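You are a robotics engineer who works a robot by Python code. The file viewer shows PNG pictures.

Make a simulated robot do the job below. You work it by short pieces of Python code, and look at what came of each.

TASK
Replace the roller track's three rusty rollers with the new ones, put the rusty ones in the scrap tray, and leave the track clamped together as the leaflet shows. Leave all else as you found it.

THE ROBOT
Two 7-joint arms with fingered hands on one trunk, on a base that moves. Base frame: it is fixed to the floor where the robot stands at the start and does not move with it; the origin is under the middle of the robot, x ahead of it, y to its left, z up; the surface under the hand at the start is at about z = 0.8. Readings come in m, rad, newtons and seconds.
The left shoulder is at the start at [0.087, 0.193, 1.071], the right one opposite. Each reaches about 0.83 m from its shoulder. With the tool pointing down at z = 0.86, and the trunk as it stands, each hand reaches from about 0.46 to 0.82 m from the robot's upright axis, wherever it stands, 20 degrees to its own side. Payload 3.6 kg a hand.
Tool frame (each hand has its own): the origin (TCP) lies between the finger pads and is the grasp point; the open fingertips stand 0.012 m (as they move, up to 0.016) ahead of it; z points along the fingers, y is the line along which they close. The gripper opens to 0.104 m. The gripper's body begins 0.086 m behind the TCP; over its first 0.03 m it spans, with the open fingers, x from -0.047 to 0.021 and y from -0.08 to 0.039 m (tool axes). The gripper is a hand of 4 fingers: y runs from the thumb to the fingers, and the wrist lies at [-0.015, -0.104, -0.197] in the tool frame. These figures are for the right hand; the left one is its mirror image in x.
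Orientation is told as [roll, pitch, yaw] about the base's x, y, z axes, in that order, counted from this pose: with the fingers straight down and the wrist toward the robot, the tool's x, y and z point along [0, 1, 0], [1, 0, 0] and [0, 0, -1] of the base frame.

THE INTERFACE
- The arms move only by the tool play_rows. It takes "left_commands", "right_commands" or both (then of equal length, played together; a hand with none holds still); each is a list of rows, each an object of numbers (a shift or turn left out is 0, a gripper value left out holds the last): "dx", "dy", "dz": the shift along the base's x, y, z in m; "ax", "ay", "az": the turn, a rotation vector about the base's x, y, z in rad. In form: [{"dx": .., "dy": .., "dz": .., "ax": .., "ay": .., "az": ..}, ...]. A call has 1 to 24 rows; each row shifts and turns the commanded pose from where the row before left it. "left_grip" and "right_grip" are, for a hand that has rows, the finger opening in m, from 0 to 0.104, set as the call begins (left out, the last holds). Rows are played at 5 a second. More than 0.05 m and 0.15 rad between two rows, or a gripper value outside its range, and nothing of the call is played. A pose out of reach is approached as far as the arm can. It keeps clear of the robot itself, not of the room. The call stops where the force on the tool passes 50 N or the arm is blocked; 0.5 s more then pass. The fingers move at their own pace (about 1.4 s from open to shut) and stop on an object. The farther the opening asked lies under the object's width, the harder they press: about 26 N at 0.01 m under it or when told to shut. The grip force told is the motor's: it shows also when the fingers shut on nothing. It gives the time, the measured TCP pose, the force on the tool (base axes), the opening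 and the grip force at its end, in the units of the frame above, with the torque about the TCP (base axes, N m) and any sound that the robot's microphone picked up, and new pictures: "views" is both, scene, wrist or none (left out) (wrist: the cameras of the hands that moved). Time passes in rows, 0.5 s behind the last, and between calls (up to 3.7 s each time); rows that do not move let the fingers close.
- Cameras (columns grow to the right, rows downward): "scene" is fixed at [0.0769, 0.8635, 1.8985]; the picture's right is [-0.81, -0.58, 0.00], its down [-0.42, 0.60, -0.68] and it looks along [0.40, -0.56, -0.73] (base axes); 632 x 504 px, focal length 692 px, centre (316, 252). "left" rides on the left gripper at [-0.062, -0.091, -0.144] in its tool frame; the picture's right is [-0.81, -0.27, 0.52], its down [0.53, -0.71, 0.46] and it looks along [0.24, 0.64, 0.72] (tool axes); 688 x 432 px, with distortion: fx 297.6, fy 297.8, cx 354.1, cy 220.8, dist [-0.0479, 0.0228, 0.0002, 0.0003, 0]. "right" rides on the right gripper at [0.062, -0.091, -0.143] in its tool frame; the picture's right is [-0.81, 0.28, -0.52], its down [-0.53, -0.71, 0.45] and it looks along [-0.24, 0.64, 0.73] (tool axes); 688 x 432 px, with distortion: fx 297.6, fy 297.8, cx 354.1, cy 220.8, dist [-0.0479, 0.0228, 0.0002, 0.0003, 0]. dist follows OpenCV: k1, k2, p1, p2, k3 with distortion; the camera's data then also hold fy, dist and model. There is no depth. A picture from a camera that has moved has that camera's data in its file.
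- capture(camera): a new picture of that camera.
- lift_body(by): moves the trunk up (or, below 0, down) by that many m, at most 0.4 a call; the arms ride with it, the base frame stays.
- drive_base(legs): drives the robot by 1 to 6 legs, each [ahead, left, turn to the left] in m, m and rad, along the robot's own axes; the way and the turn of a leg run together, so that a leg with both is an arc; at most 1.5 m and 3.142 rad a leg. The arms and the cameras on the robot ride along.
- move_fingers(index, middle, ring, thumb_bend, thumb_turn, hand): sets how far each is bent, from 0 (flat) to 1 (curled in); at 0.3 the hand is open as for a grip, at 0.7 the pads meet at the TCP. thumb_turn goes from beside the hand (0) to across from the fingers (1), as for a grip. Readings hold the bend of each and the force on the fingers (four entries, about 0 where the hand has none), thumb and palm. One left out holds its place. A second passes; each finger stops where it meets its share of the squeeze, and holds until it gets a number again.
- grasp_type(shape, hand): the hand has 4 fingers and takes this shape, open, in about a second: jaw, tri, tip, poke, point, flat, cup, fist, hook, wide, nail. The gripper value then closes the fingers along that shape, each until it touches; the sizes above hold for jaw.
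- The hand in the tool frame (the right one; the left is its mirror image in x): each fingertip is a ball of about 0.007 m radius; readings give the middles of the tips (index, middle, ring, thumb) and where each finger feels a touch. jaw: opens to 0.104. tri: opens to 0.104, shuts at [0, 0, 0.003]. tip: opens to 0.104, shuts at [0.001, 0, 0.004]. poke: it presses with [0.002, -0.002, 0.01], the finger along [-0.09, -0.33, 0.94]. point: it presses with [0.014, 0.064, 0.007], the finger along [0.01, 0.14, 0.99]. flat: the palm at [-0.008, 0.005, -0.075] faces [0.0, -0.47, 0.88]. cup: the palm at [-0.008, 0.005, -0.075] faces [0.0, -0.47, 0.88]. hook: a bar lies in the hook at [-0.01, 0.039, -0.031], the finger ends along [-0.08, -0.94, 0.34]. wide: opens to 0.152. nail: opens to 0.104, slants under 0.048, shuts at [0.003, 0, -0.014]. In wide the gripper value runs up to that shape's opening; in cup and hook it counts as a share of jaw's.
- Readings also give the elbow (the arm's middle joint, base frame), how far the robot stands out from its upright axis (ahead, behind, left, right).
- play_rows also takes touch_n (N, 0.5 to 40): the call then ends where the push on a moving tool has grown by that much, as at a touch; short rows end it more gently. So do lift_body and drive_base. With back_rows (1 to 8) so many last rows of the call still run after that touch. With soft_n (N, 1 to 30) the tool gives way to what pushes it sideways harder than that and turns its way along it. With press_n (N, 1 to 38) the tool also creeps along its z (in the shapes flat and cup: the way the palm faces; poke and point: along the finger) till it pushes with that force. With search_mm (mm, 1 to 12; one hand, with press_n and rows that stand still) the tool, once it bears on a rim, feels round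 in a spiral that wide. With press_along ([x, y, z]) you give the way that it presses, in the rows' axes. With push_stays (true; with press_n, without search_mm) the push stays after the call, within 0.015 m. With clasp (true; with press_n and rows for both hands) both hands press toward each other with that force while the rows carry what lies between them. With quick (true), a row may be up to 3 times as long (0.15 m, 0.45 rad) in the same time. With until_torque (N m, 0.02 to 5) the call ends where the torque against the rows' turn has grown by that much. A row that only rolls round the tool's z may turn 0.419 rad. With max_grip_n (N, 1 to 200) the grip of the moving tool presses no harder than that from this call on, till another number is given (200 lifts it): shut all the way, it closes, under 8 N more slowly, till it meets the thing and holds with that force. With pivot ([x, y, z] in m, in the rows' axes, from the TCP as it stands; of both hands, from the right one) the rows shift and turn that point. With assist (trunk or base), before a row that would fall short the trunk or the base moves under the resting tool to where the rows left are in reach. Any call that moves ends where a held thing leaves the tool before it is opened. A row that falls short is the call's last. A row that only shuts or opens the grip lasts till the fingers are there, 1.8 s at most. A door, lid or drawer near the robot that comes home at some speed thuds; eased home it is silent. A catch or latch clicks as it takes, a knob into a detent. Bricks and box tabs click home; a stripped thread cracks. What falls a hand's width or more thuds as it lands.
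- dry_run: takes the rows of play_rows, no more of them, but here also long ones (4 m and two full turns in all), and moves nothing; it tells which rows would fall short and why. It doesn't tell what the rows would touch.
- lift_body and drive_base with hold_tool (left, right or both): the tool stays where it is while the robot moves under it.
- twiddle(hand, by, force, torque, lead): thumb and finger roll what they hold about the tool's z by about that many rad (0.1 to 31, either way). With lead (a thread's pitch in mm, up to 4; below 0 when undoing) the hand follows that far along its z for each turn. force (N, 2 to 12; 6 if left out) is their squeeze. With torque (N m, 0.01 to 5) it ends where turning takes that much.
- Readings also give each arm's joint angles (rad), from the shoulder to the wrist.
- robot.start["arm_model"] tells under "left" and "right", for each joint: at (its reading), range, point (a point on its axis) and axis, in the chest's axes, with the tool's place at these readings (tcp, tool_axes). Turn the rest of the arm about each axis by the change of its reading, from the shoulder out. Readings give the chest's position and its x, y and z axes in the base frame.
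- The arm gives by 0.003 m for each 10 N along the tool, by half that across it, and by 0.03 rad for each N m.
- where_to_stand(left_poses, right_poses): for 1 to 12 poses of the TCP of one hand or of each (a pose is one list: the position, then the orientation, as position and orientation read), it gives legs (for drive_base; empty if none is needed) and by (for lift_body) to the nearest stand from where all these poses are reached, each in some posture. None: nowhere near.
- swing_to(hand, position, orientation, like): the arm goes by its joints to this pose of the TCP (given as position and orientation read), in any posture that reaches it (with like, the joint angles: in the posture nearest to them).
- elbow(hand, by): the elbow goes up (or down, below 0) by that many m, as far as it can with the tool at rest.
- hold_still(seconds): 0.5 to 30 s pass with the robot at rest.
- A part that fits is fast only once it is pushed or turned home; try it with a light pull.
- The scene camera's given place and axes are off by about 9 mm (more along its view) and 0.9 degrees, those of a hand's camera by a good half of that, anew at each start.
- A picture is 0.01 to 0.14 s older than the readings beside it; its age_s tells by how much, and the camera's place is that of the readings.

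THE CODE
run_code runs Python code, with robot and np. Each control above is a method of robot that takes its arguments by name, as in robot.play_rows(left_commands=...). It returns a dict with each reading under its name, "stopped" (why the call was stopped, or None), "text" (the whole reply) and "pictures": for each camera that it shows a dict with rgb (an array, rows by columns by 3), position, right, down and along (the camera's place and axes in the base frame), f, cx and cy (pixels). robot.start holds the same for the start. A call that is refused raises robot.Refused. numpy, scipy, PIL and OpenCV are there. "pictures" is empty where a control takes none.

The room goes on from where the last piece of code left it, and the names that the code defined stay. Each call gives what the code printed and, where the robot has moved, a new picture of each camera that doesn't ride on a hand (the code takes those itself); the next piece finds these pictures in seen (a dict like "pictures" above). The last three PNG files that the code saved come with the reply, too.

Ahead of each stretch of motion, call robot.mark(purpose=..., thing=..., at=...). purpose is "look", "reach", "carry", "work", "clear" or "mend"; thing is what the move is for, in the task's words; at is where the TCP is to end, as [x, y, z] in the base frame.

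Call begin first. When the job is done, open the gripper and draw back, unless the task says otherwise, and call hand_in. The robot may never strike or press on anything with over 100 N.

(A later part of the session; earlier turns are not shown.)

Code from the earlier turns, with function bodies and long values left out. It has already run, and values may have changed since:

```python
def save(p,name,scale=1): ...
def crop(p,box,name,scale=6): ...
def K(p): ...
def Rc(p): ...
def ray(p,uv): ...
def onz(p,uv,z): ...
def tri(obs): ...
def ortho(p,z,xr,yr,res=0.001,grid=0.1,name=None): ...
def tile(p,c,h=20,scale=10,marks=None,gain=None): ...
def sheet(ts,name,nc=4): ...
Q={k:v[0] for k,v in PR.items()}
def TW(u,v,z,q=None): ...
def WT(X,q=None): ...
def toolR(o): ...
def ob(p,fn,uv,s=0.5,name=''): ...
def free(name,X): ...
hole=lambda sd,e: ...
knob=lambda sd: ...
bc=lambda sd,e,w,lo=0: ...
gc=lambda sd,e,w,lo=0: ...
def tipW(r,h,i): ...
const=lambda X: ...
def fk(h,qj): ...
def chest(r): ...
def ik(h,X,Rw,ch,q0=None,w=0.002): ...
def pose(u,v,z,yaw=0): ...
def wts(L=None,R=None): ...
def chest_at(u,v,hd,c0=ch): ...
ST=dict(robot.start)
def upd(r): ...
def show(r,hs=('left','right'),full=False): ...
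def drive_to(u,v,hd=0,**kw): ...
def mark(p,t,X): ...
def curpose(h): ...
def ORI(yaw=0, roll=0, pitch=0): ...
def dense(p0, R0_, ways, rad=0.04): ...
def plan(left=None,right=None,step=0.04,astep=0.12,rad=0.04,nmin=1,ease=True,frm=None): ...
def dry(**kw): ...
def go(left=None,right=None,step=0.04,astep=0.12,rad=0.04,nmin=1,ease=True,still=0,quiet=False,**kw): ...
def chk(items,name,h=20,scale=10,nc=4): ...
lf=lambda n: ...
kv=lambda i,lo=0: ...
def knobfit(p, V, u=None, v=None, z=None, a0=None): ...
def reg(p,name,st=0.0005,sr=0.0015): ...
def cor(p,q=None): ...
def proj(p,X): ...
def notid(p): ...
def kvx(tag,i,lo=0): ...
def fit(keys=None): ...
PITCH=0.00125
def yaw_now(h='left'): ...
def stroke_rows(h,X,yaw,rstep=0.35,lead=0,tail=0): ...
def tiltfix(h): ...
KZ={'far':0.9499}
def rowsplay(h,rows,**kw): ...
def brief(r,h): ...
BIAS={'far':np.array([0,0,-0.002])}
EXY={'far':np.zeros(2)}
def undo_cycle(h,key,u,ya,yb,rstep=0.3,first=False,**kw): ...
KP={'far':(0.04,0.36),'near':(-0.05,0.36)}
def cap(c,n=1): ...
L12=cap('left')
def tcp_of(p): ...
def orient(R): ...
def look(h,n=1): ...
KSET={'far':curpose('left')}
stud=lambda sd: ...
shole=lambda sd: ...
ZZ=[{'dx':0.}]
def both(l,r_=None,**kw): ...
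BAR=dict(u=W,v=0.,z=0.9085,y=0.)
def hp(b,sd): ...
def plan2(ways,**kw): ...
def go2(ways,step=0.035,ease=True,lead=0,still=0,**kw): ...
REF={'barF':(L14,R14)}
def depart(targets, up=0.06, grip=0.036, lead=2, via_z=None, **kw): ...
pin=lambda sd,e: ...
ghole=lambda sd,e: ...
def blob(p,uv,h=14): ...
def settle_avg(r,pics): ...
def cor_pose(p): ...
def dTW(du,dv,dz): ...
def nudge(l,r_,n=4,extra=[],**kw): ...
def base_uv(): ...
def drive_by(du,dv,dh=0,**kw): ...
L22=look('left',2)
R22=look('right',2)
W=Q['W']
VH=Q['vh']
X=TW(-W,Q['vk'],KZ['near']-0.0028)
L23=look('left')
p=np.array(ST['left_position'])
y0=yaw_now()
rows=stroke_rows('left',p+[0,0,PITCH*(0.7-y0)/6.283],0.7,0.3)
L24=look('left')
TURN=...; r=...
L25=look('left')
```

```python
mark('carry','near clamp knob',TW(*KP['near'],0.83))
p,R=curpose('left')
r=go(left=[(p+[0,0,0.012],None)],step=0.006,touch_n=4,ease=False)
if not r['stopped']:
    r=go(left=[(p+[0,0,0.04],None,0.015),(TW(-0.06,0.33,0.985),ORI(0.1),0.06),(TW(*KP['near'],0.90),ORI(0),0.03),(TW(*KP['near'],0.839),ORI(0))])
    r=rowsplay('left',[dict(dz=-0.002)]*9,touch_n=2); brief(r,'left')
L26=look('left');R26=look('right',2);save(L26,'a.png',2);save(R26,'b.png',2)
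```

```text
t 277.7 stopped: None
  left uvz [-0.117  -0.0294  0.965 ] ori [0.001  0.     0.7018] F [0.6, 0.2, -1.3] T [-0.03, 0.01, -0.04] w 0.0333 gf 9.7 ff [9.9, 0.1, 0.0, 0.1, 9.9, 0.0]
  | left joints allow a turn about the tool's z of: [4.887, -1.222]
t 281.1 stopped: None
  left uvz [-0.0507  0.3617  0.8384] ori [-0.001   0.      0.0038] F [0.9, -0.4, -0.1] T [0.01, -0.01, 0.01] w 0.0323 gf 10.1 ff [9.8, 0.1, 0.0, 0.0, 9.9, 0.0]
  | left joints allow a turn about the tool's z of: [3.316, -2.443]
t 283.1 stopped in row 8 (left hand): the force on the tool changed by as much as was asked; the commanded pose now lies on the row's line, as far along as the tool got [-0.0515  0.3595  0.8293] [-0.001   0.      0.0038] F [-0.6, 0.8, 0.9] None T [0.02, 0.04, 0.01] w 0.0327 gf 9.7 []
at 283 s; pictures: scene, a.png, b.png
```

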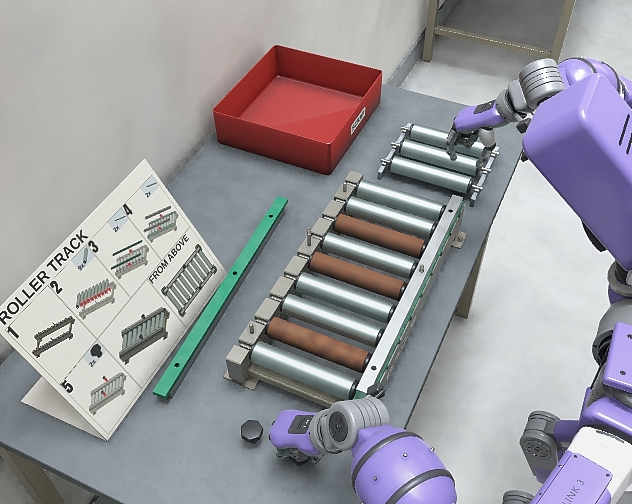

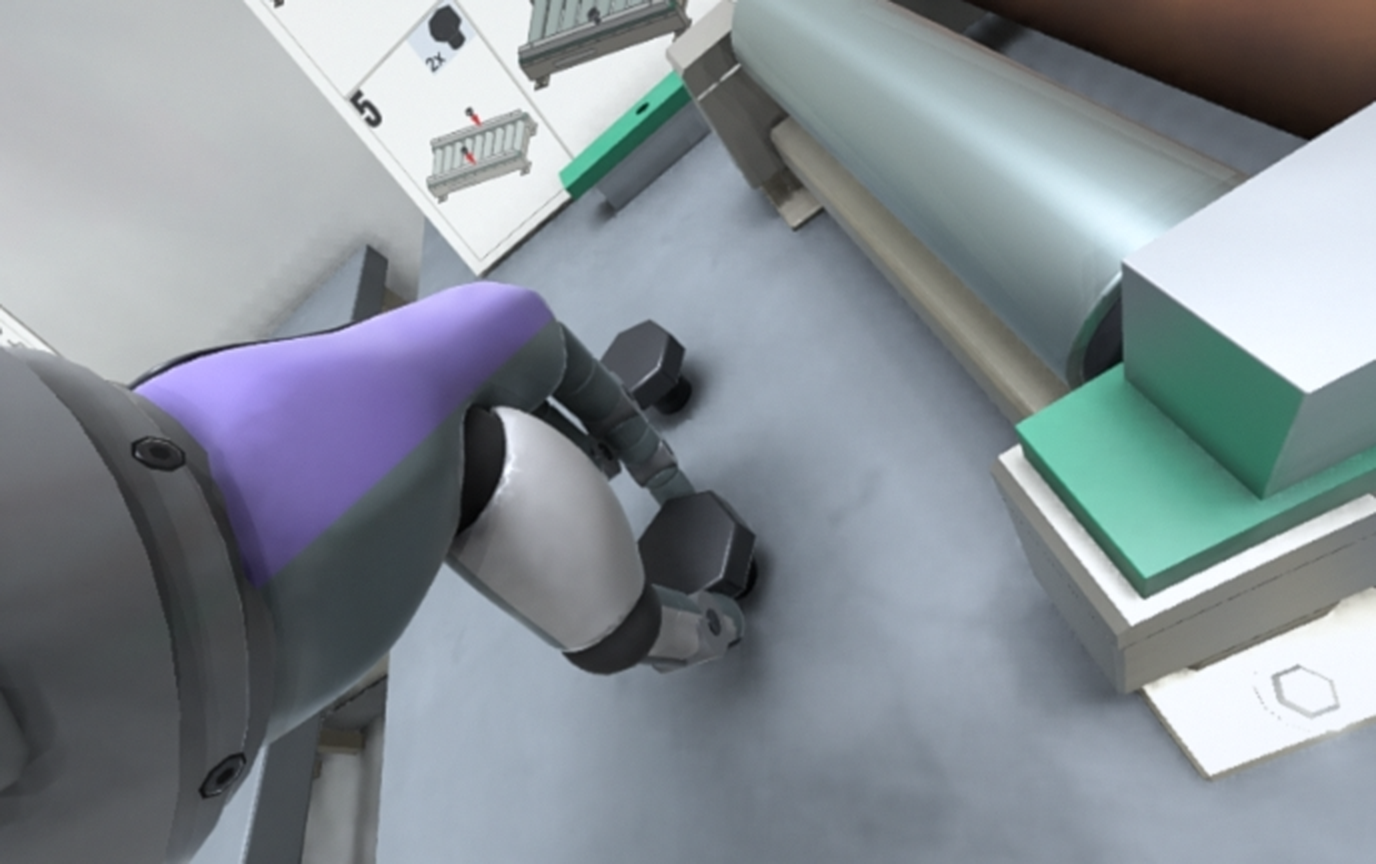

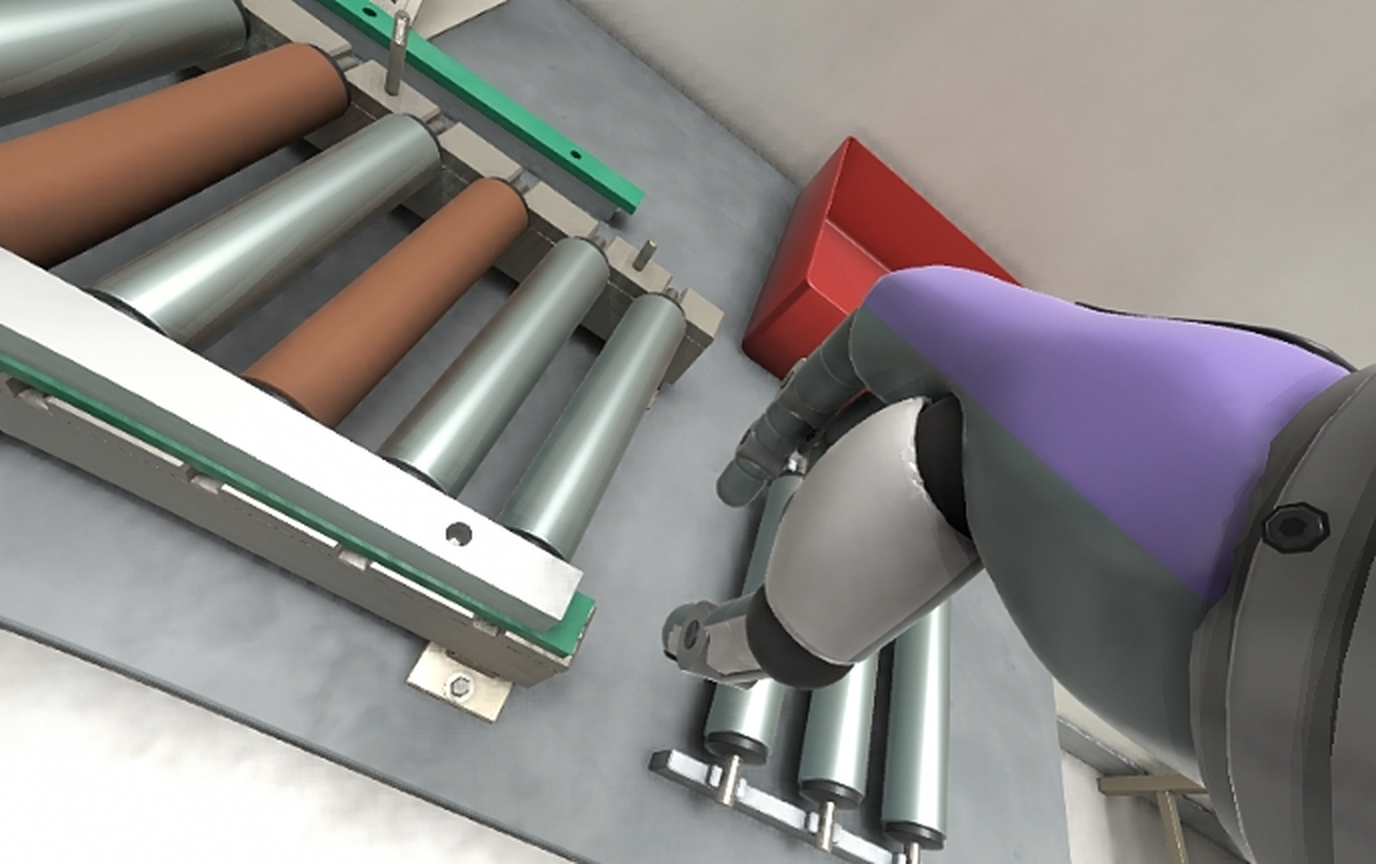

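```python
KSET['near']=curpose('left'); KPIC={'far':L12,'near':L26}
mark('reach','near clamp bar',TW(-W,VH,0.9105))
p,R=curpose('left')
rows=plan(left=[(p+[0,0,0.05],None,0.015),(TW(-0.08,0.335,0.965),ORI(),0.05),(TW(-W,VH,0.945),ORI())],right=[(TW(-W,-VH,0.945),ORI())])
for k in rows: rows[k]=ZZ*2+rows[k]
r=upd(robot.play_rows(**rows,left_grip=0.048,right_grip=0.036)); show(r)
L27=look('left',1);R27=look('right',1); settle_avg(r,[L27,R27])
for p,fn in ((L27,hole(-1,1)),(R27,hole(-1,-1))):
    uv=proj(cor(p),fn(Q)); b,a=blob(p,uv); print(uv,b,WT(onz(cor(p),b,Q['zb'])))
r=go(left=[(TW(-W,VH,0.9105),ORI())],right=[(TW(-W,-VH,0.9105),ORI())],step=0.015,left_grip=0.036,right_grip=0.036)
r=both(ZZ*2,left_grip=0.008,right_grip=0.008,max_grip_n=16)
L28=look('left',2);R28=look('right',2)
sheet([tile(L28,(355,275),80,5),tile(R28,(350,275),80,5)],'a.png',2); save(R27,'b.png',2)
```

```text
t 287.2 stopped: None
  left uvz [-0.1204  0.2106  0.9432] ori [ 0.     -0.004  -0.0062] F [0.2, -0.5, 0.5] T [0.01, -0.01, 0.01] w 0.0475 gf 0.1 ff [0.1, 0.0, 0.0, 0.0, 0.0, 0.0]
  right uvz [-0.1187 -0.2109  0.9449] ori [0.001  0.003  0.0028] F [0.3, 0.4, -0.2] T [0.0, -0.03, 0.02] w 0.0353 gf 0.1 ff [0.1, 0.0, 0.0, 0.0, 0.0, 0.0]
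  | left joints allow a turn about the tool's z of: [4.014, -2.094]
  | right joints allow a turn about the tool's z of: [5.411, -0.698]
Traceback (most recent call last):
  File "code47", line 8, in <module>
    L27=look('left',1);R27=look('right',1); settle_avg(r,[L27,R27])
                                            ~~~~~~~~~~^^^^^^^^^^^^^
  File "code35", line 8, in settle_avg
    h=p['cam']; X,R=tcp_of(cor_pose(p)); ST[h+'_position']=(X+np.array(r[h+'_position']))/2; ST[h+'_orientation']=(orient(R)+np.array(r[h+'_orientation']))/2
                           ~~~~~~~~^^^
  File "code35", line 13, in cor_pose
    return cor(p,q)
  File "code20", line 14, in cor
    R2=R@cv2.Rodrigues(rv)[0]
         ~~~~~~~~~~~~~^^^^
cv2.error: OpenCV(4.12.0) /io/opencv/modules/calib3d/src/calibration_base.cpp:151: error: (-210:Unsupported format or combination of formats) The matrices must have 32f or 64f data type in function 'Rodrigues'
at 287 s; pictures: scene
```

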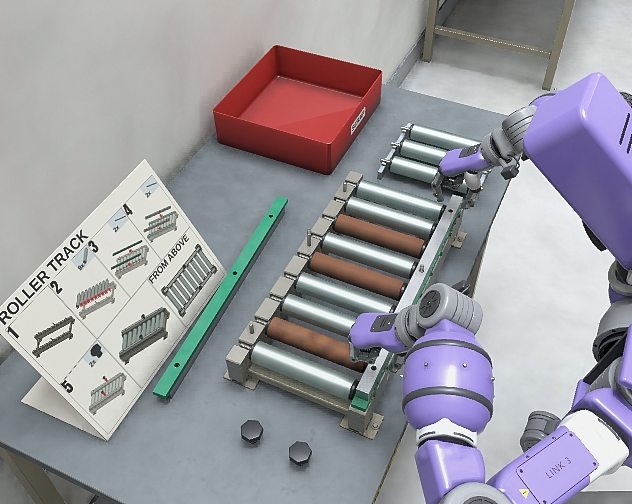

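```python
def cor_pose(p):
    q=dict(Q)
    for i in range(3): q[f"{p['cam']}_t{i}"]=0.;q[f"{p['cam']}_r{i}"]=0.
    return cor(p,q)
settle_avg(r,[L27,R27])
ok=True
for p,fn in ((L27,hole(-1,1)),(R27,hole(-1,-1))):
    uv=proj(cor(p),fn(Q)); b,a=blob(p,uv,12); X=WT(onz(cor(p),b,Q['zb'])); print(uv,b,a,X); ok&=abs(X[0]+W)<0.003
if ok:
    r=go(left=[(TW(-W,VH,0.9105),ORI())],right=[(TW(-W,-VH,0.9105),ORI())],step=0.015,left_grip=0.036,right_grip=0.036)
    r=both(ZZ*2,left_grip=0.008,right_grip=0.008,max_grip_n=16)
L28=look('left',2);R28=look('right',2)
sheet([tile(L28,(355,275),80,5),tile(R28,(350,275),80,5)],'a.png',2); save(R27,'b.png',2)
```

```text
[367.3378 284.0585] [366.9116 283.0801] 123.4375 [-0.1172  0.2102  0.915 ]
[339.957  286.7207] [339.2797 287.2652] 143.6875 [-0.1186 -0.2099  0.915 ]
t 288.4 stopped: None
  left uvz [-0.1186  0.211   0.9119] ori [-0.002   0.001   0.0048] F [0.2, -0.5, 0.4] T [0.03, 0.0, 0.03] w 0.0335 gf 0.0 ff [0.0, 0.0, 0.0, 0.1, 0.0, 0.0]
  right uvz [-0.1184 -0.2108  0.914 ] ori [-0.006  -0.001  -0.0032] F [0.0, 0.5, 0.0] T [-0.01, -0.01, -0.01] w 0.0353 gf 0.0 ff [0.1, 0.0, 0.0, 0.0, 0.0, 0.0]
  | left joints allow a turn about the tool's z of: [4.014, -1.745]
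  | right joints allow a turn about the tool's z of: [5.411, -0.698]
t 289.9 stopped: None
  left uvz [-0.1186  0.2104  0.9117] ori [-0.002   0.001   0.0068] F [-3.1, 1.0, -0.7] T [-0.01, -0.02, -0.01] w 0.0178 gf 16.6 ff [13.0, 0.0, 0.0, 0.0, 14.9, 0.1]
  right uvz [-0.1183 -0.2108  0.9116] ori [-0.007  -0.002  -0.0032] F [-0.3, 0.0, 0.1] T [-0.01, -0.05, -0.03] w 0.021 gf 15.7 ff [13.0, 0.0, 0.0, 0.0, 13.0, 0.0]
  | left joints allow a turn about the tool's z of: [4.014, -1.745]
  | right joints allow a turn about the tool's z of: [5.411, -0.698]
at 290 s; pictures: scene, a.png, b.png
```

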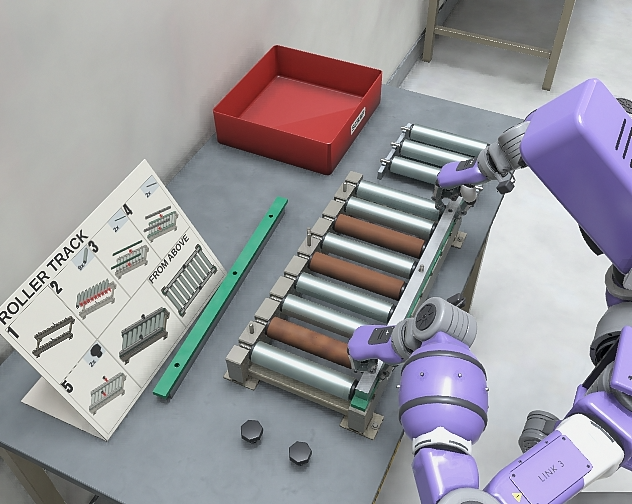

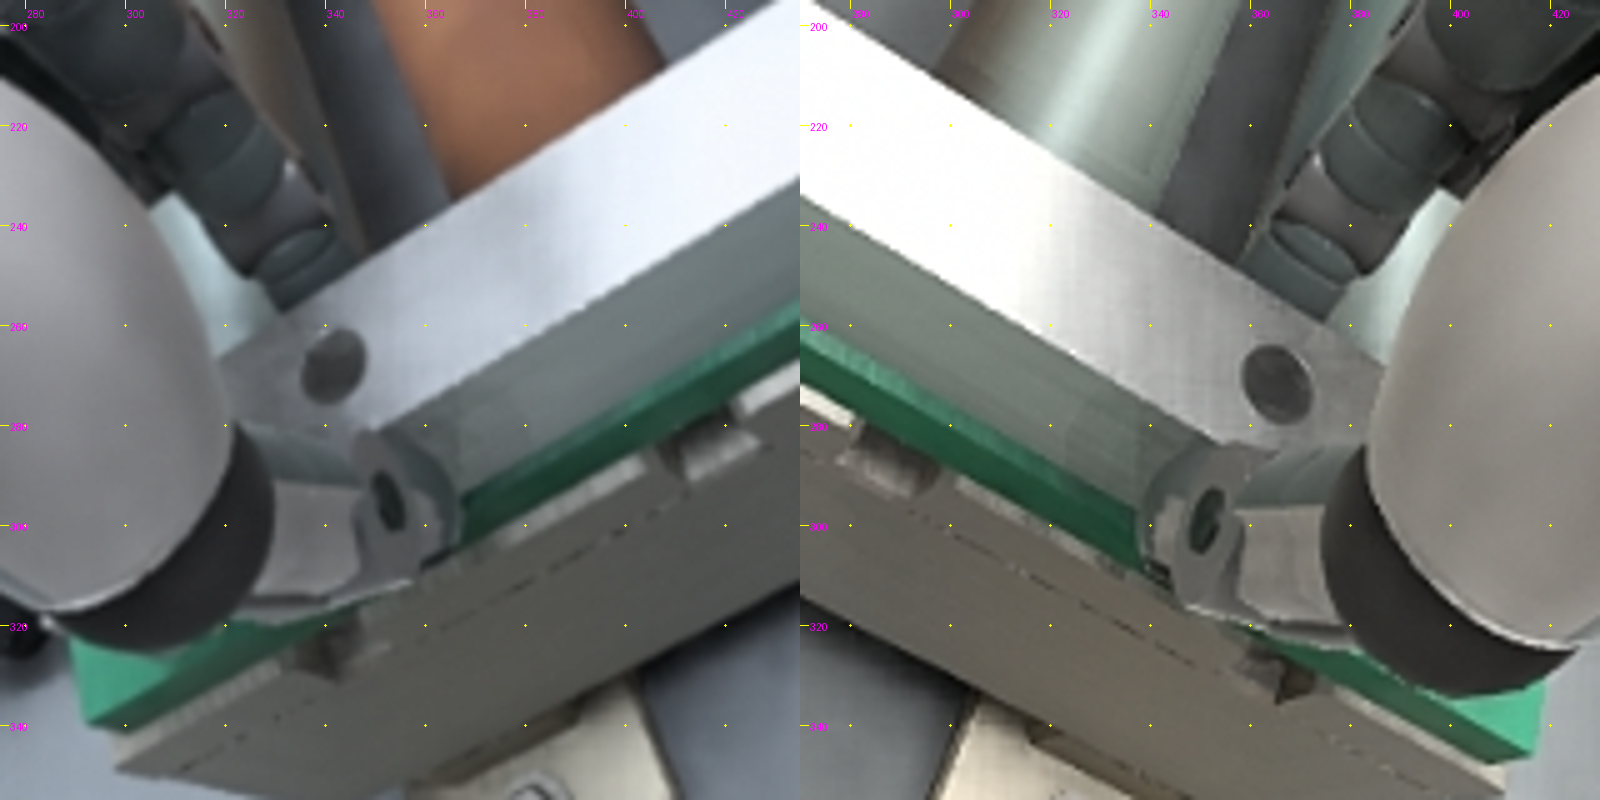

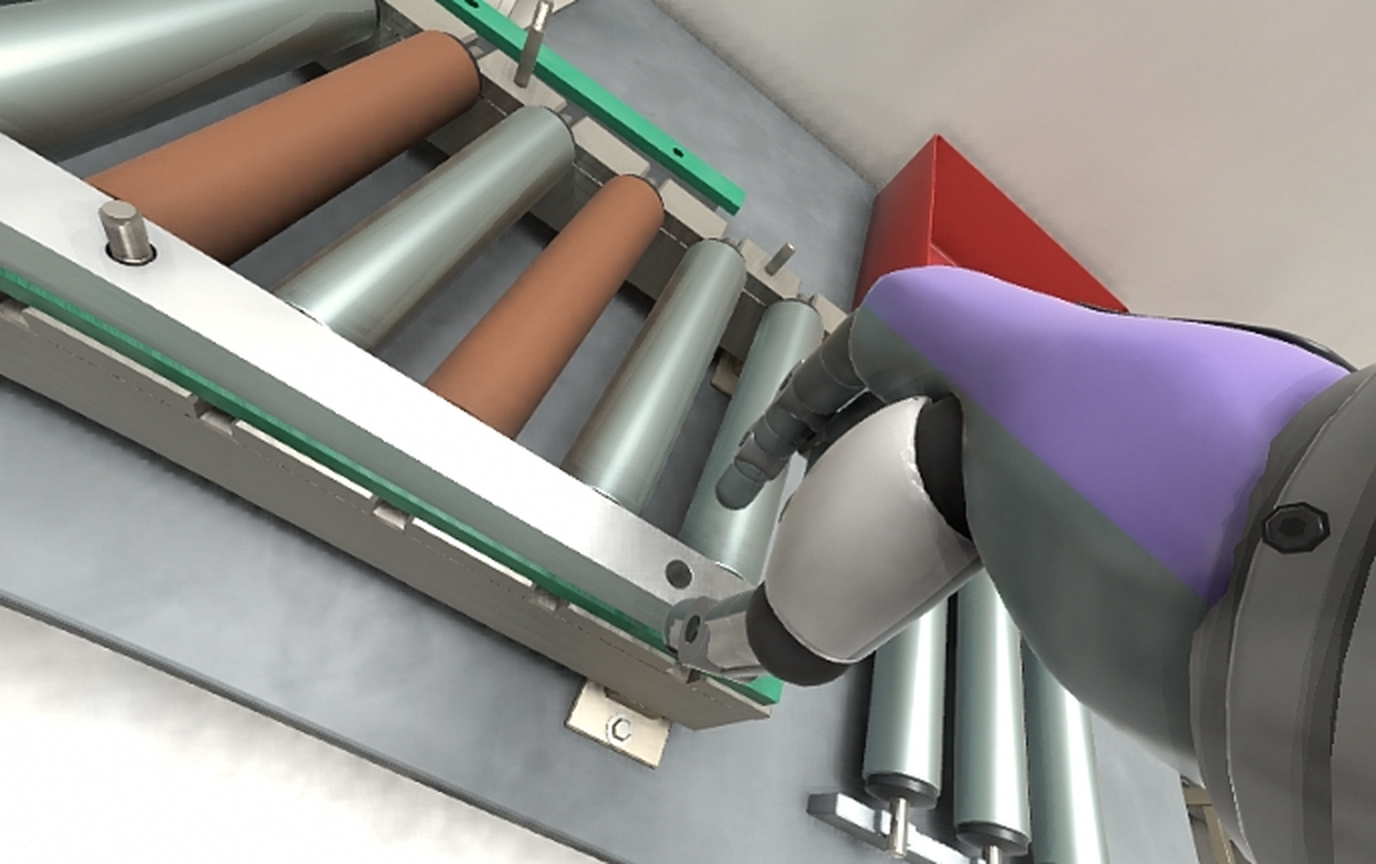

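```python
REF['barN']=(L28,R28)
SB=dict(u=0.181,v=0.095,y=0.064)
BAR.update(u=-W,v=0.,z=0.9115,y=0.)
mark('carry','near clamp bar',hp({**SB,'z':0.8205},1)[0])
r=go2([dict(z=0.96)],step=0.008,touch_n=12)
if not r['stopped']:
    L29=look('left',2);R29=look('right',2);REF['barN_up']=(L29,R29)
    r=go2([dict(u=-0.09,v=0.01,y=0.006,z=0.975,r=0.02),dict(**SB,z=0.975,r=0.04),dict(z=0.85)],still=1)
    L30=look('left');R30=look('right');save(L30,'a.png',2);save(R30,'b.png',2); print(WT(ST['left_position']),WT(ST['right_position']),[WT(hp(BAR,s)[0]) for s in (1,-1)])
```

```text
t 292.5 stopped: None
  left uvz [-0.1162  0.2106  0.9596] ori [-0.002   0.001   0.0048] F [-0.5, -0.8, -2.3] T [0.0, -0.04, 0.01] w 0.0175 gf 16.1 ff [14.0, 0.0, 0.0, 0.0, 14.0, 0.0]
  right uvz [-0.1176 -0.212   0.961 ] ori [-0.005  -0.002  -0.0032] F [-0.9, 0.8, -2.4] T [0.01, 0.0, -0.02] w 0.021 gf 16.2 ff [13.2, 0.0, 0.0, 0.1, 13.2, 0.0]
  | left joints allow a turn about the tool's z of: [4.014, -2.094]
  | right joints allow a turn about the tool's z of: [5.411, -0.698]
t 295.8 stopped: None
  left uvz [0.1682 0.3042 0.8513] ori [0.002  0.004  0.0628] F [-0.4, 2.2, -2.1] T [0.04, 0.02, 0.01] w 0.0175 gf 16.2 ff [14.1, 0.0, 0.1, 0.0, 14.3, 0.0]
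  right uvz [ 0.1956 -0.114   0.8483] ori [-0.004  -0.001   0.0638] F [0.4, -2.1, -2.0] T [-0.03, 0.03, -0.07] w 0.0207 gf 15.8 ff [13.0, 0.1, 0.0, 0.0, 13.0, 0.0]
  | left joints allow a turn about the tool's z of: [0.698, -1.047]
  | right joints allow a turn about the tool's z of: [0.698, -0.175]
[0.1702 0.3054 0.8498] [ 0.1952 -0.1148  0.8482] [array([0.1676, 0.3048, 0.85  ]), array([ 0.1944, -0.1148,  0.85  ])]
at 296 s; pictures: scene, a.png, b.png
```

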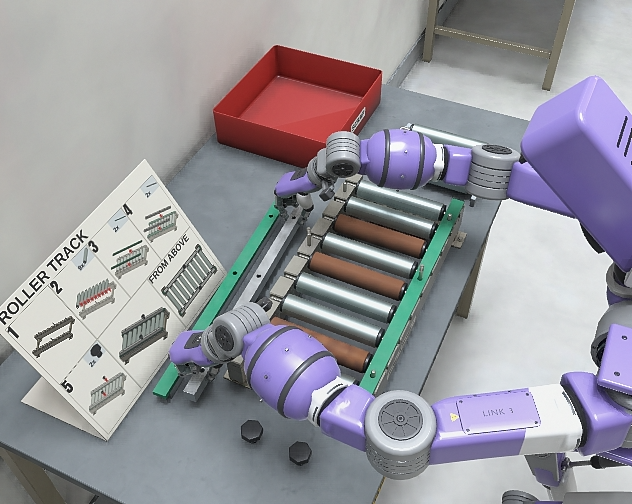

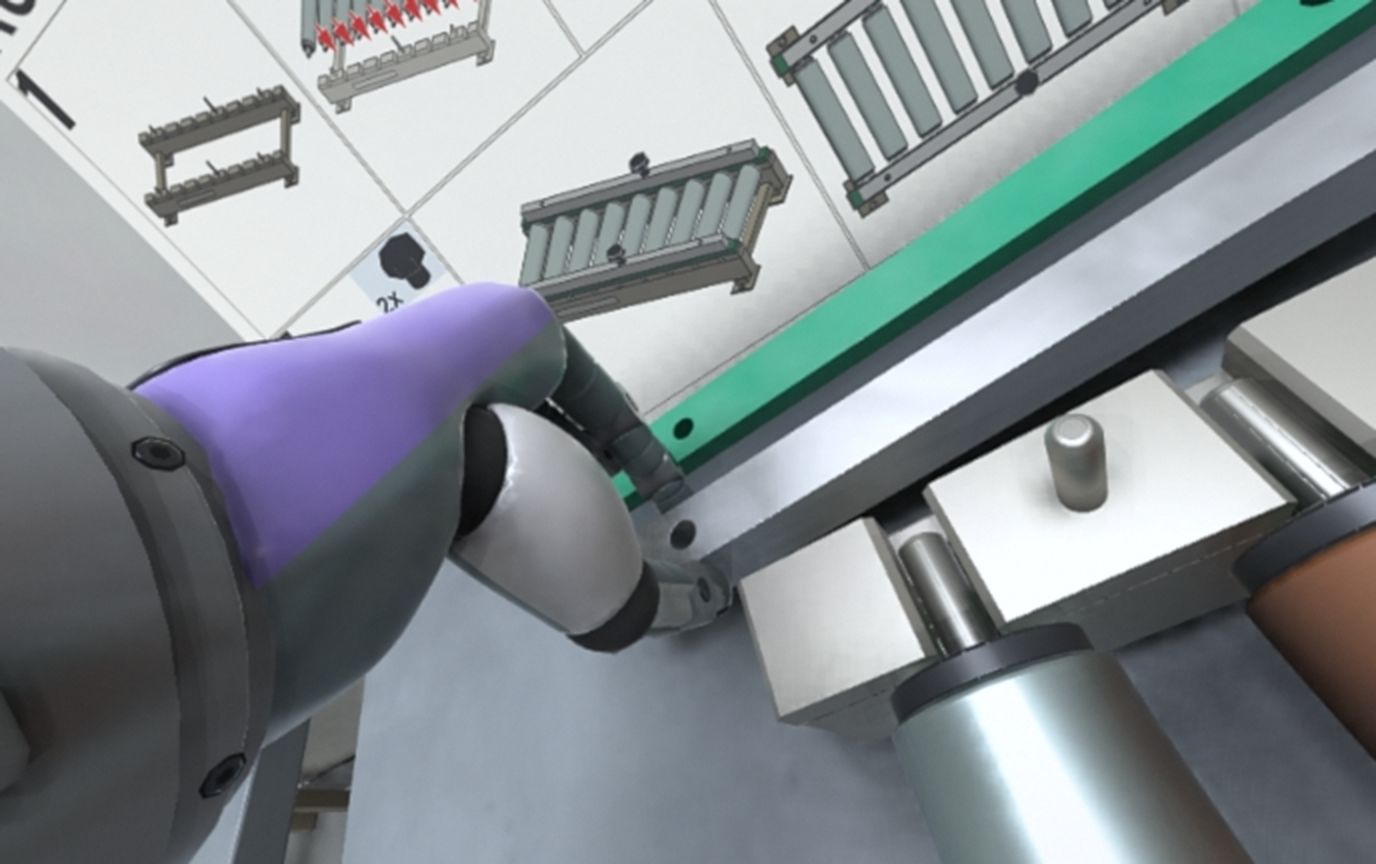

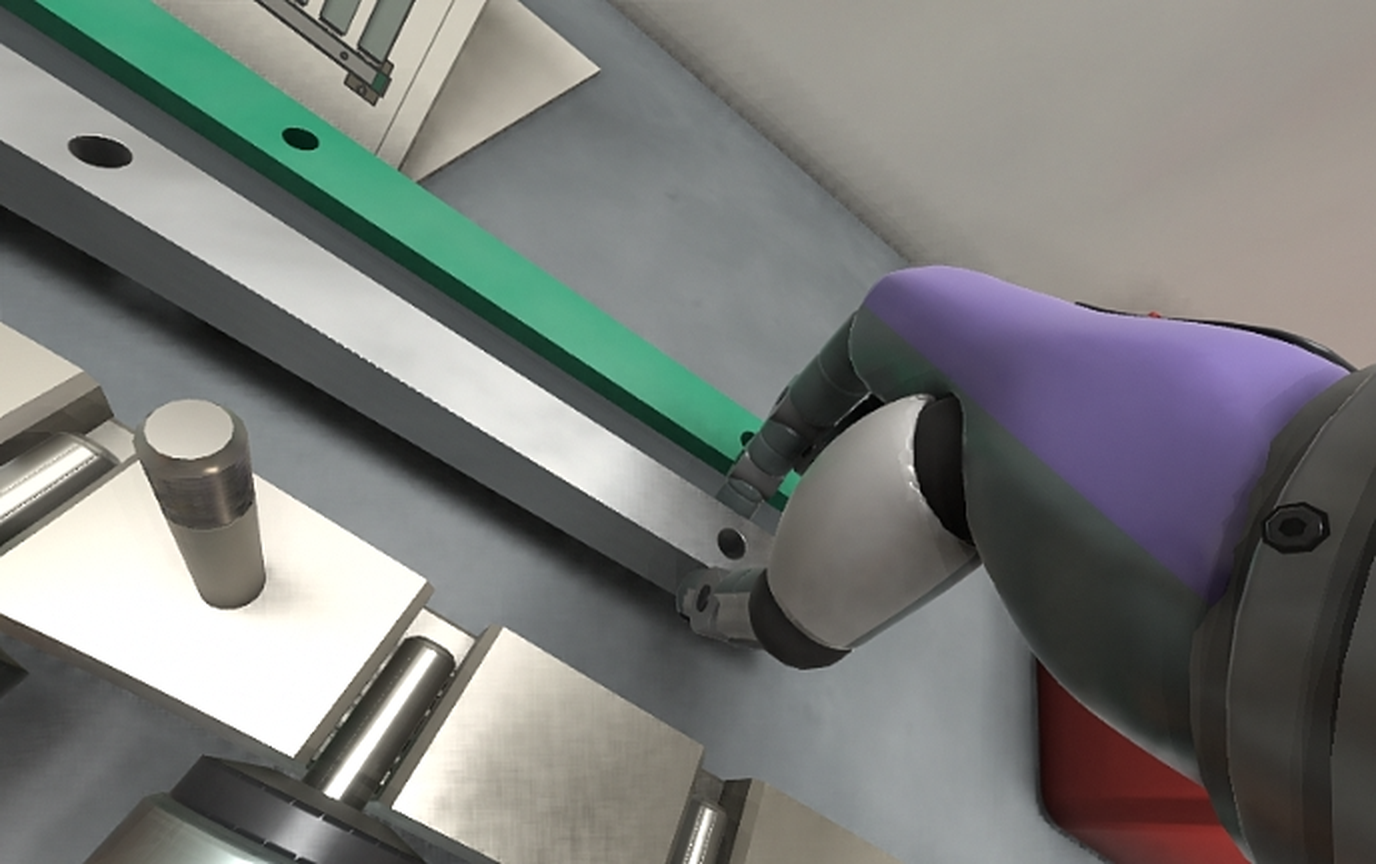

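```python
dl,dr=0.8505-0.8205,0.8483-0.8205
f=np.array([0.2,0.25,0.22,0.15,0.1,0.08])
r=both([dTW(-0.001*k,0,-dl*k) for k in f]+[dict(dz=-0.001)]*3,[dTW(-0.0005*k,0,-dr*k) for k in f]+[dict(dz=-0.001)]*3,touch_n=2.5)
L31=look('left');R31=look('right')
sheet([tile(L31,(355,275),80,5),tile(R31,(350,275),80,5)],'a.png',2);print(WT(ST['left_position']),WT(ST['right_position']))
```

```text
t 298.3 stopped: stopped in row 9 (left hand): the force on the tool changed by as much as was asked; the commanded pose now lies on the row's line, as far along as the tool got
  left uvz [0.1675 0.3057 0.8205] ori [0.002  0.004  0.0628] F [0.0, 1.4, -1.3] T [-0.01, -0.02, 0.01] w 0.0175 gf 15.8 ff [13.4, 0.0, 0.0, 0.0, 13.9, 0.1]
  right uvz [ 0.1935 -0.116   0.8232] ori [-0.002  -0.001   0.0638] F [-0.1, -0.9, -2.3] T [-0.01, -0.03, 0.0] w 0.0211 gf 16.1 ff [13.0, 0.1, 0.1, 0.1, 13.0, 0.2]
  | left joints allow a turn about the tool's z of: [0.524, -1.047]
  | right joints allow a turn about the tool's z of: [0.698, -0.175]
  | stopped in row 9 (left hand): the force on the tool changed by as much as was asked; the commanded pose now lies on the row's line, as far along as the tool got
[0.168  0.3054 0.8191] [ 0.1941 -0.1163  0.8227]
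at 298 s; pictures: scene, a.png
```

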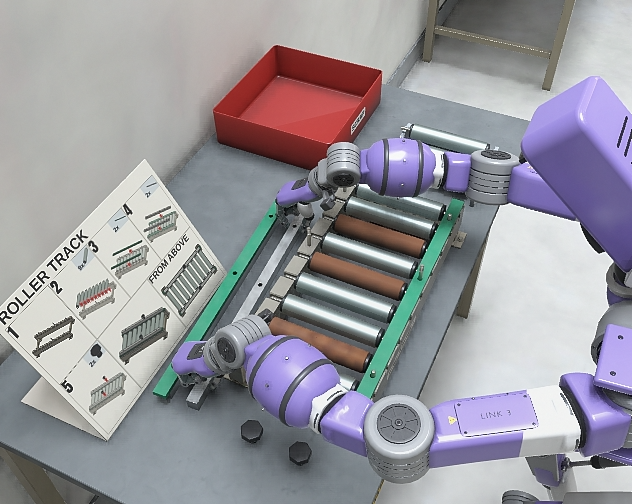

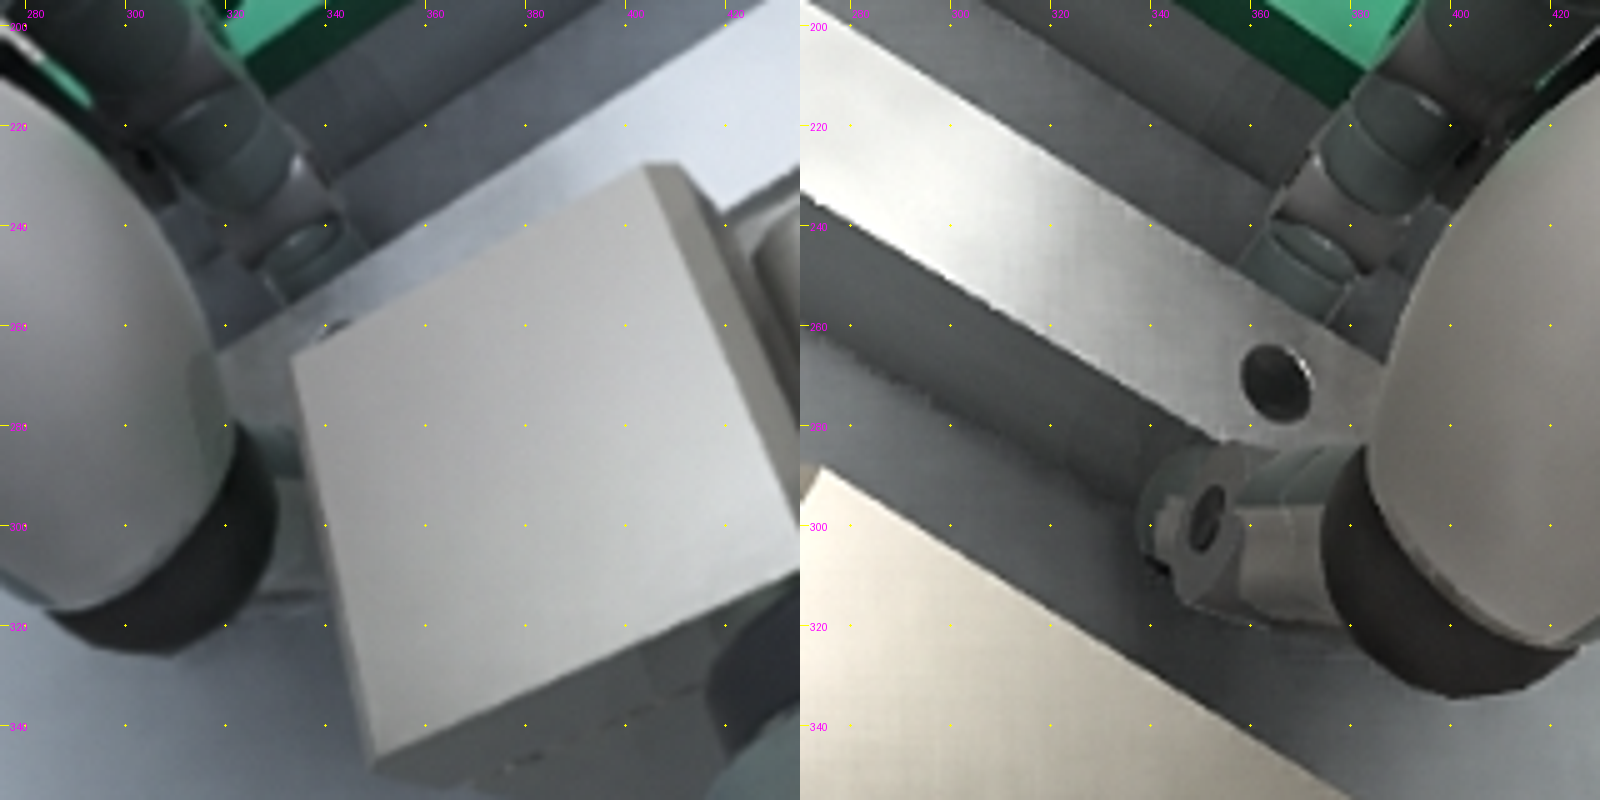

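```python
r=both([dict(dz=-0.0003)]*2,[dict(dz=-0.0013)]*2)
PB={h:curpose(h) for h in ('left','right')}
mark('reach','near green strip',TW(-W,VH,0.8915))
r=depart({'left':(TW(-W,VH,0.93),ORI()),'right':(TW(-W,-VH,0.93),ORI())},via_z=0.955,grip=0.032)
L32=look('left',2);R32=look('right',2);save(L32,'a.png',2);save(R32,'b.png',2);settle_avg(r,[L32,R32]);print(WT(ST['left_position']),WT(ST['right_position']))
chk([(L32,np.array([pin(-1,1)(Q),ghole(-1,1)(Q)])),(R32,np.array([pin(-1,-1)(Q),ghole(-1,-1)(Q)])),(R32,stud(-1)),(R32,pin(1,-1))],'c.png')
```

```text
t 298.9 stopped: None
  left uvz [0.1674 0.3058 0.8202] ori [0.002  0.002  0.0628] F [-0.7, 1.0, -1.0] T [0.01, 0.01, 0.01] w 0.0179 gf 15.5 ff [13.4, 0.1, 0.0, 0.1, 14.1, 0.0]
  right uvz [ 0.1937 -0.1155  0.82  ] ori [-0.002  -0.002   0.0638] F [0.4, -0.8, -0.9] T [0.02, 0.01, 0.02] w 0.0211 gf 16.2 ff [13.0, 0.1, 0.1, 0.1, 13.3, 0.0]
  | left joints allow a turn about the tool's z of: [0.524, -1.047]
  | right joints allow a turn about the tool's z of: [0.698, -0.175]
t 303.3 stopped: None
  left uvz [-0.1165  0.2096  0.9263] ori [ 0.     -0.003   0.0038] F [0.2, 0.1, 0.4] T [0.03, 0.01, 0.01] w 0.0328 gf 0.1 ff [0.0, 0.0, 0.1, 0.0, 0.0, 0.0]
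  right uvz [-0.1189 -0.21    0.9288] ori [ 0.001  -0.004   0.0038] F [-0.4, 0.4, -0.4] T [0.02, 0.01, -0.01] w 0.0321 gf 0.1 ff [0.0, 0.0, 0.1, 0.0, 0.1, 0.0]
  | left joints allow a turn about the tool's z of: [4.014, -1.745]
  | right joints allow a turn about the tool's z of: [5.411, -0.698]
[-0.1159  0.2099  0.9262] [-0.1194 -0.2103  0.9285]
left [367.4 288.3]
right [337.7 285.3]
right [52.4 76.9]
right [403.4 113. ]
at 303 s; pictures: scene, a.png, b.png, c.png
```

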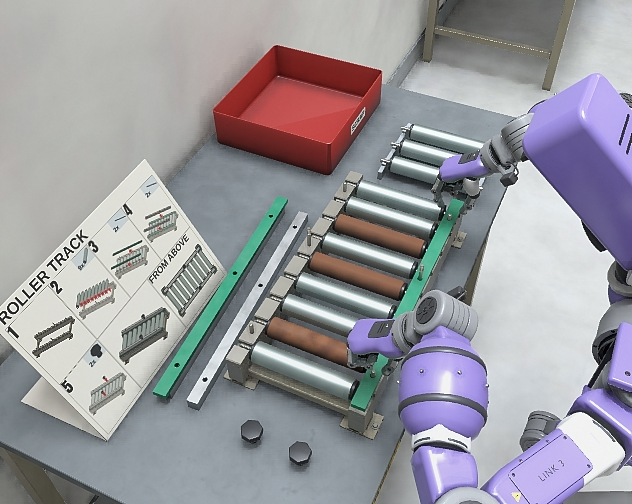

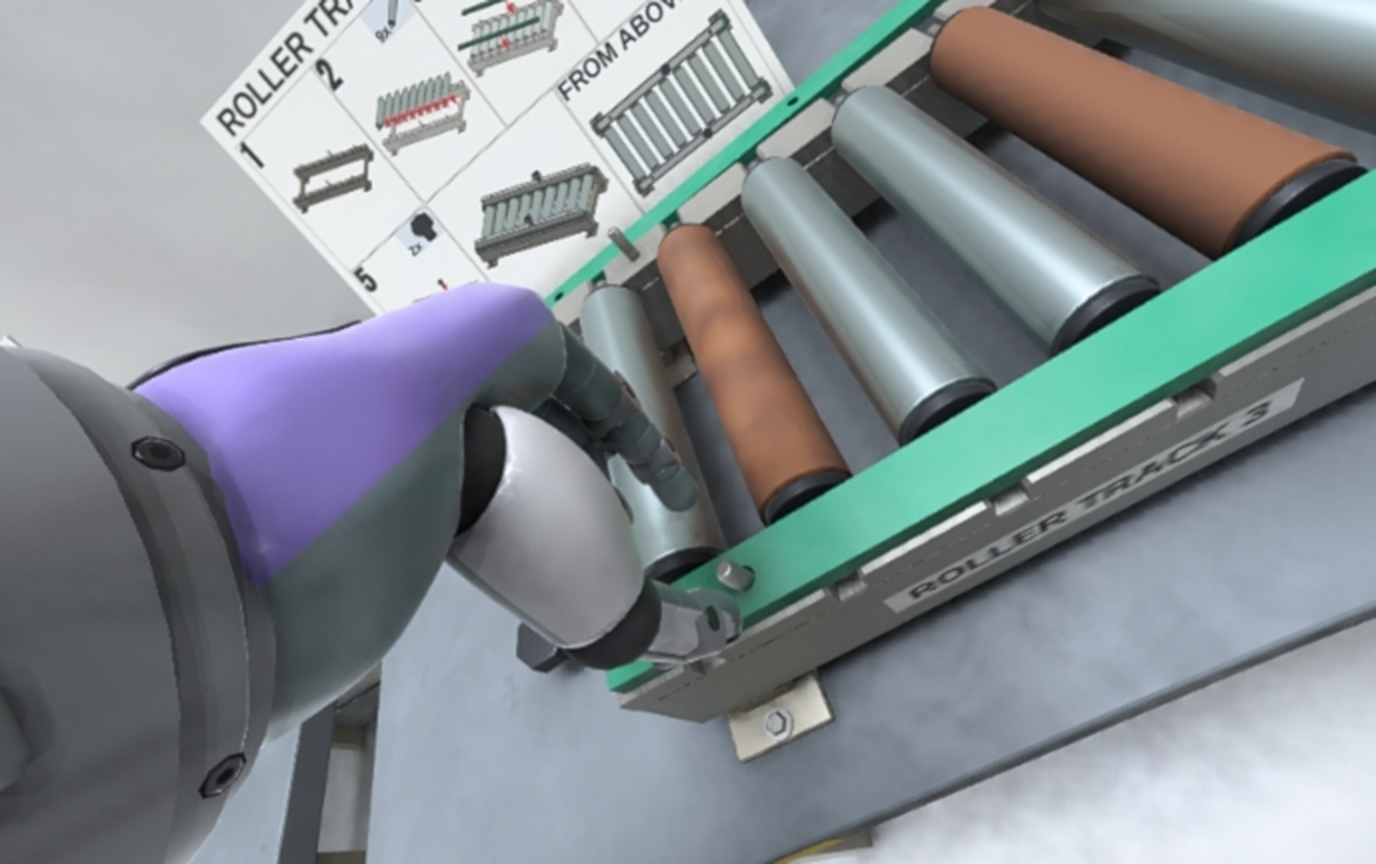

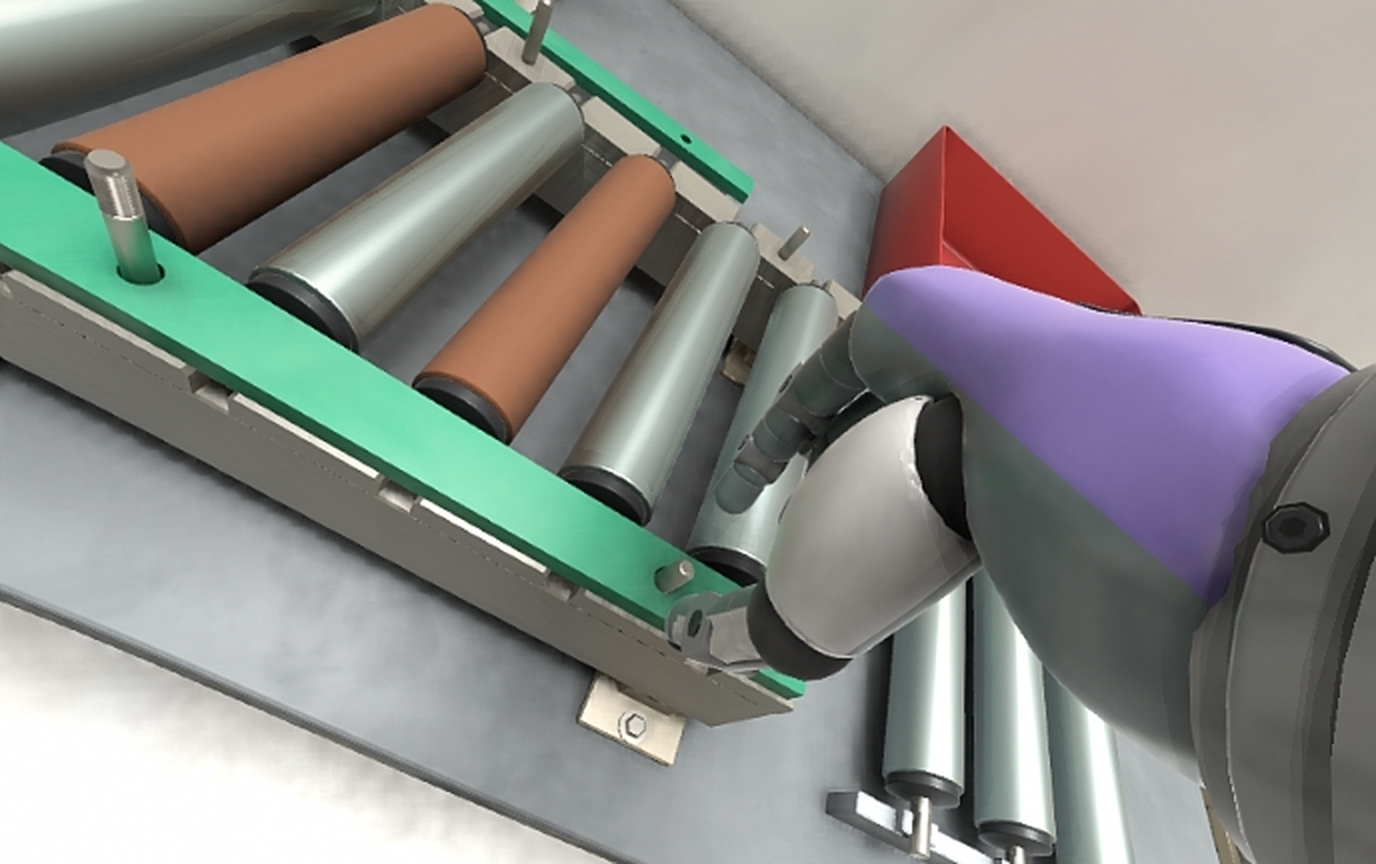

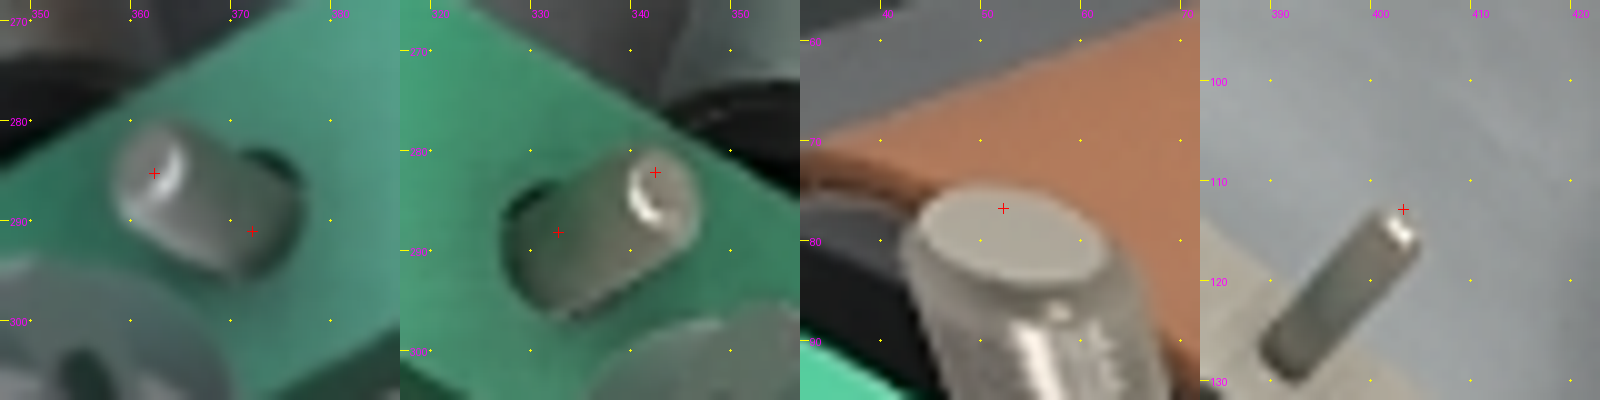

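```python
r=go(left=[(TW(-W,VH,0.8912),ORI())],right=[(TW(-W,-VH,0.8912),ORI())],step=0.012,left_grip=0.038,right_grip=0.038)
r=both(ZZ*3,left_grip=0.012,right_grip=0.012,max_grip_n=10)
L33=look('left',2);R33=look('right',2);REF['stripN']=(L33,R33);print(WT(ST['left_position']),WT(ST['right_position']))
BAR.update(u=-W,v=0.,z=0.8912,y=0.)
mark('carry','near green strip',hp({**SB,'z':0.833},1)[0])
if 0.018<r['left_gripper_width']<0.03 and 0.018<r['right_gripper_width']<0.03:
    r=go2([dict(z=0.949)],step=0.008,touch_n=9)
L34=look('left',2);R34=look('right',2);REF['stripN_up']=(L34,R34)
sheet([tile(L33,(355,275),80,5),tile(R33,(350,275),80,5),tile(L34,(355,275),80,5),tile(R34,(350,275),80,5)],'a.png',2)
```

```text
t 304.7 stopped: None
  left uvz [-0.121   0.2088  0.8928] ori [-0.005   0.006  -0.0012] F [0.8, -0.3, -0.7] T [-0.01, -0.03, 0.03] w 0.0374 gf 0.1 ff [0.0, 0.1, 0.0, 0.0, 0.0, 0.1]
  right uvz [-0.1177 -0.2103  0.8929] ori [ 0.      0.004  -0.0032] F [0.2, 0.1, 0.2] T [0.02, 0.01, 0.0] w 0.0345 gf 0.0 ff [0.0, 0.0, 0.0, 0.1, 0.0, 0.1]
  | left joints allow a turn about the tool's z of: [4.189, -1.745]
  | right joints allow a turn about the tool's z of: [5.411, -0.698]
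t 306.2 stopped: None
  left uvz [-0.1208  0.209   0.8927] ori [-0.005   0.004  -0.0012] F [0.3, -0.3, -0.3] T [-0.01, -0.05, 0.0] w 0.0234 gf 10.2 ff [9.3, 0.0, 0.0, 0.0, 8.6, 0.0]
  right uvz [-0.1178 -0.2104  0.8927] ori [-0.002   0.004  -0.0032] F [-1.0, -0.7, 0.1] T [-0.02, 0.03, -0.03] w 0.0228 gf 10.2 ff [8.2, 0.1, 0.0, 0.0, 8.7, 0.1]
  | left joints allow a turn about the tool's z of: [4.189, -1.745]
  | right joints allow a turn about the tool's z of: [5.411, -0.698]
[-0.1185  0.2103  0.8924] [-0.1178 -0.2097  0.8915]
t 309.1 stopped: None
  left uvz [-0.1185  0.21    0.9515] ori [-0.005   0.004  -0.0012] F [0.8, -0.9, -1.1] T [0.04, -0.01, 0.01] w 0.0235 gf 9.9 ff [8.9, 0.0, 0.0, 0.0, 8.9, 0.0]
  right uvz [-0.1164 -0.2104  0.9496] ori [-0.002   0.004  -0.0032] F [0.2, 1.5, -1.1] T [-0.02, 0.04, 0.02] w 0.0222 gf 9.9 ff [8.9, 0.1, 0.0, 0.0, 8.8, 0.0]
  | left joints allow a turn about the tool's z of: [4.014, -2.094]
  | right joints allow a turn about the tool's z of: [5.411, -0.698]
at 309 s; pictures: scene, a.png
```

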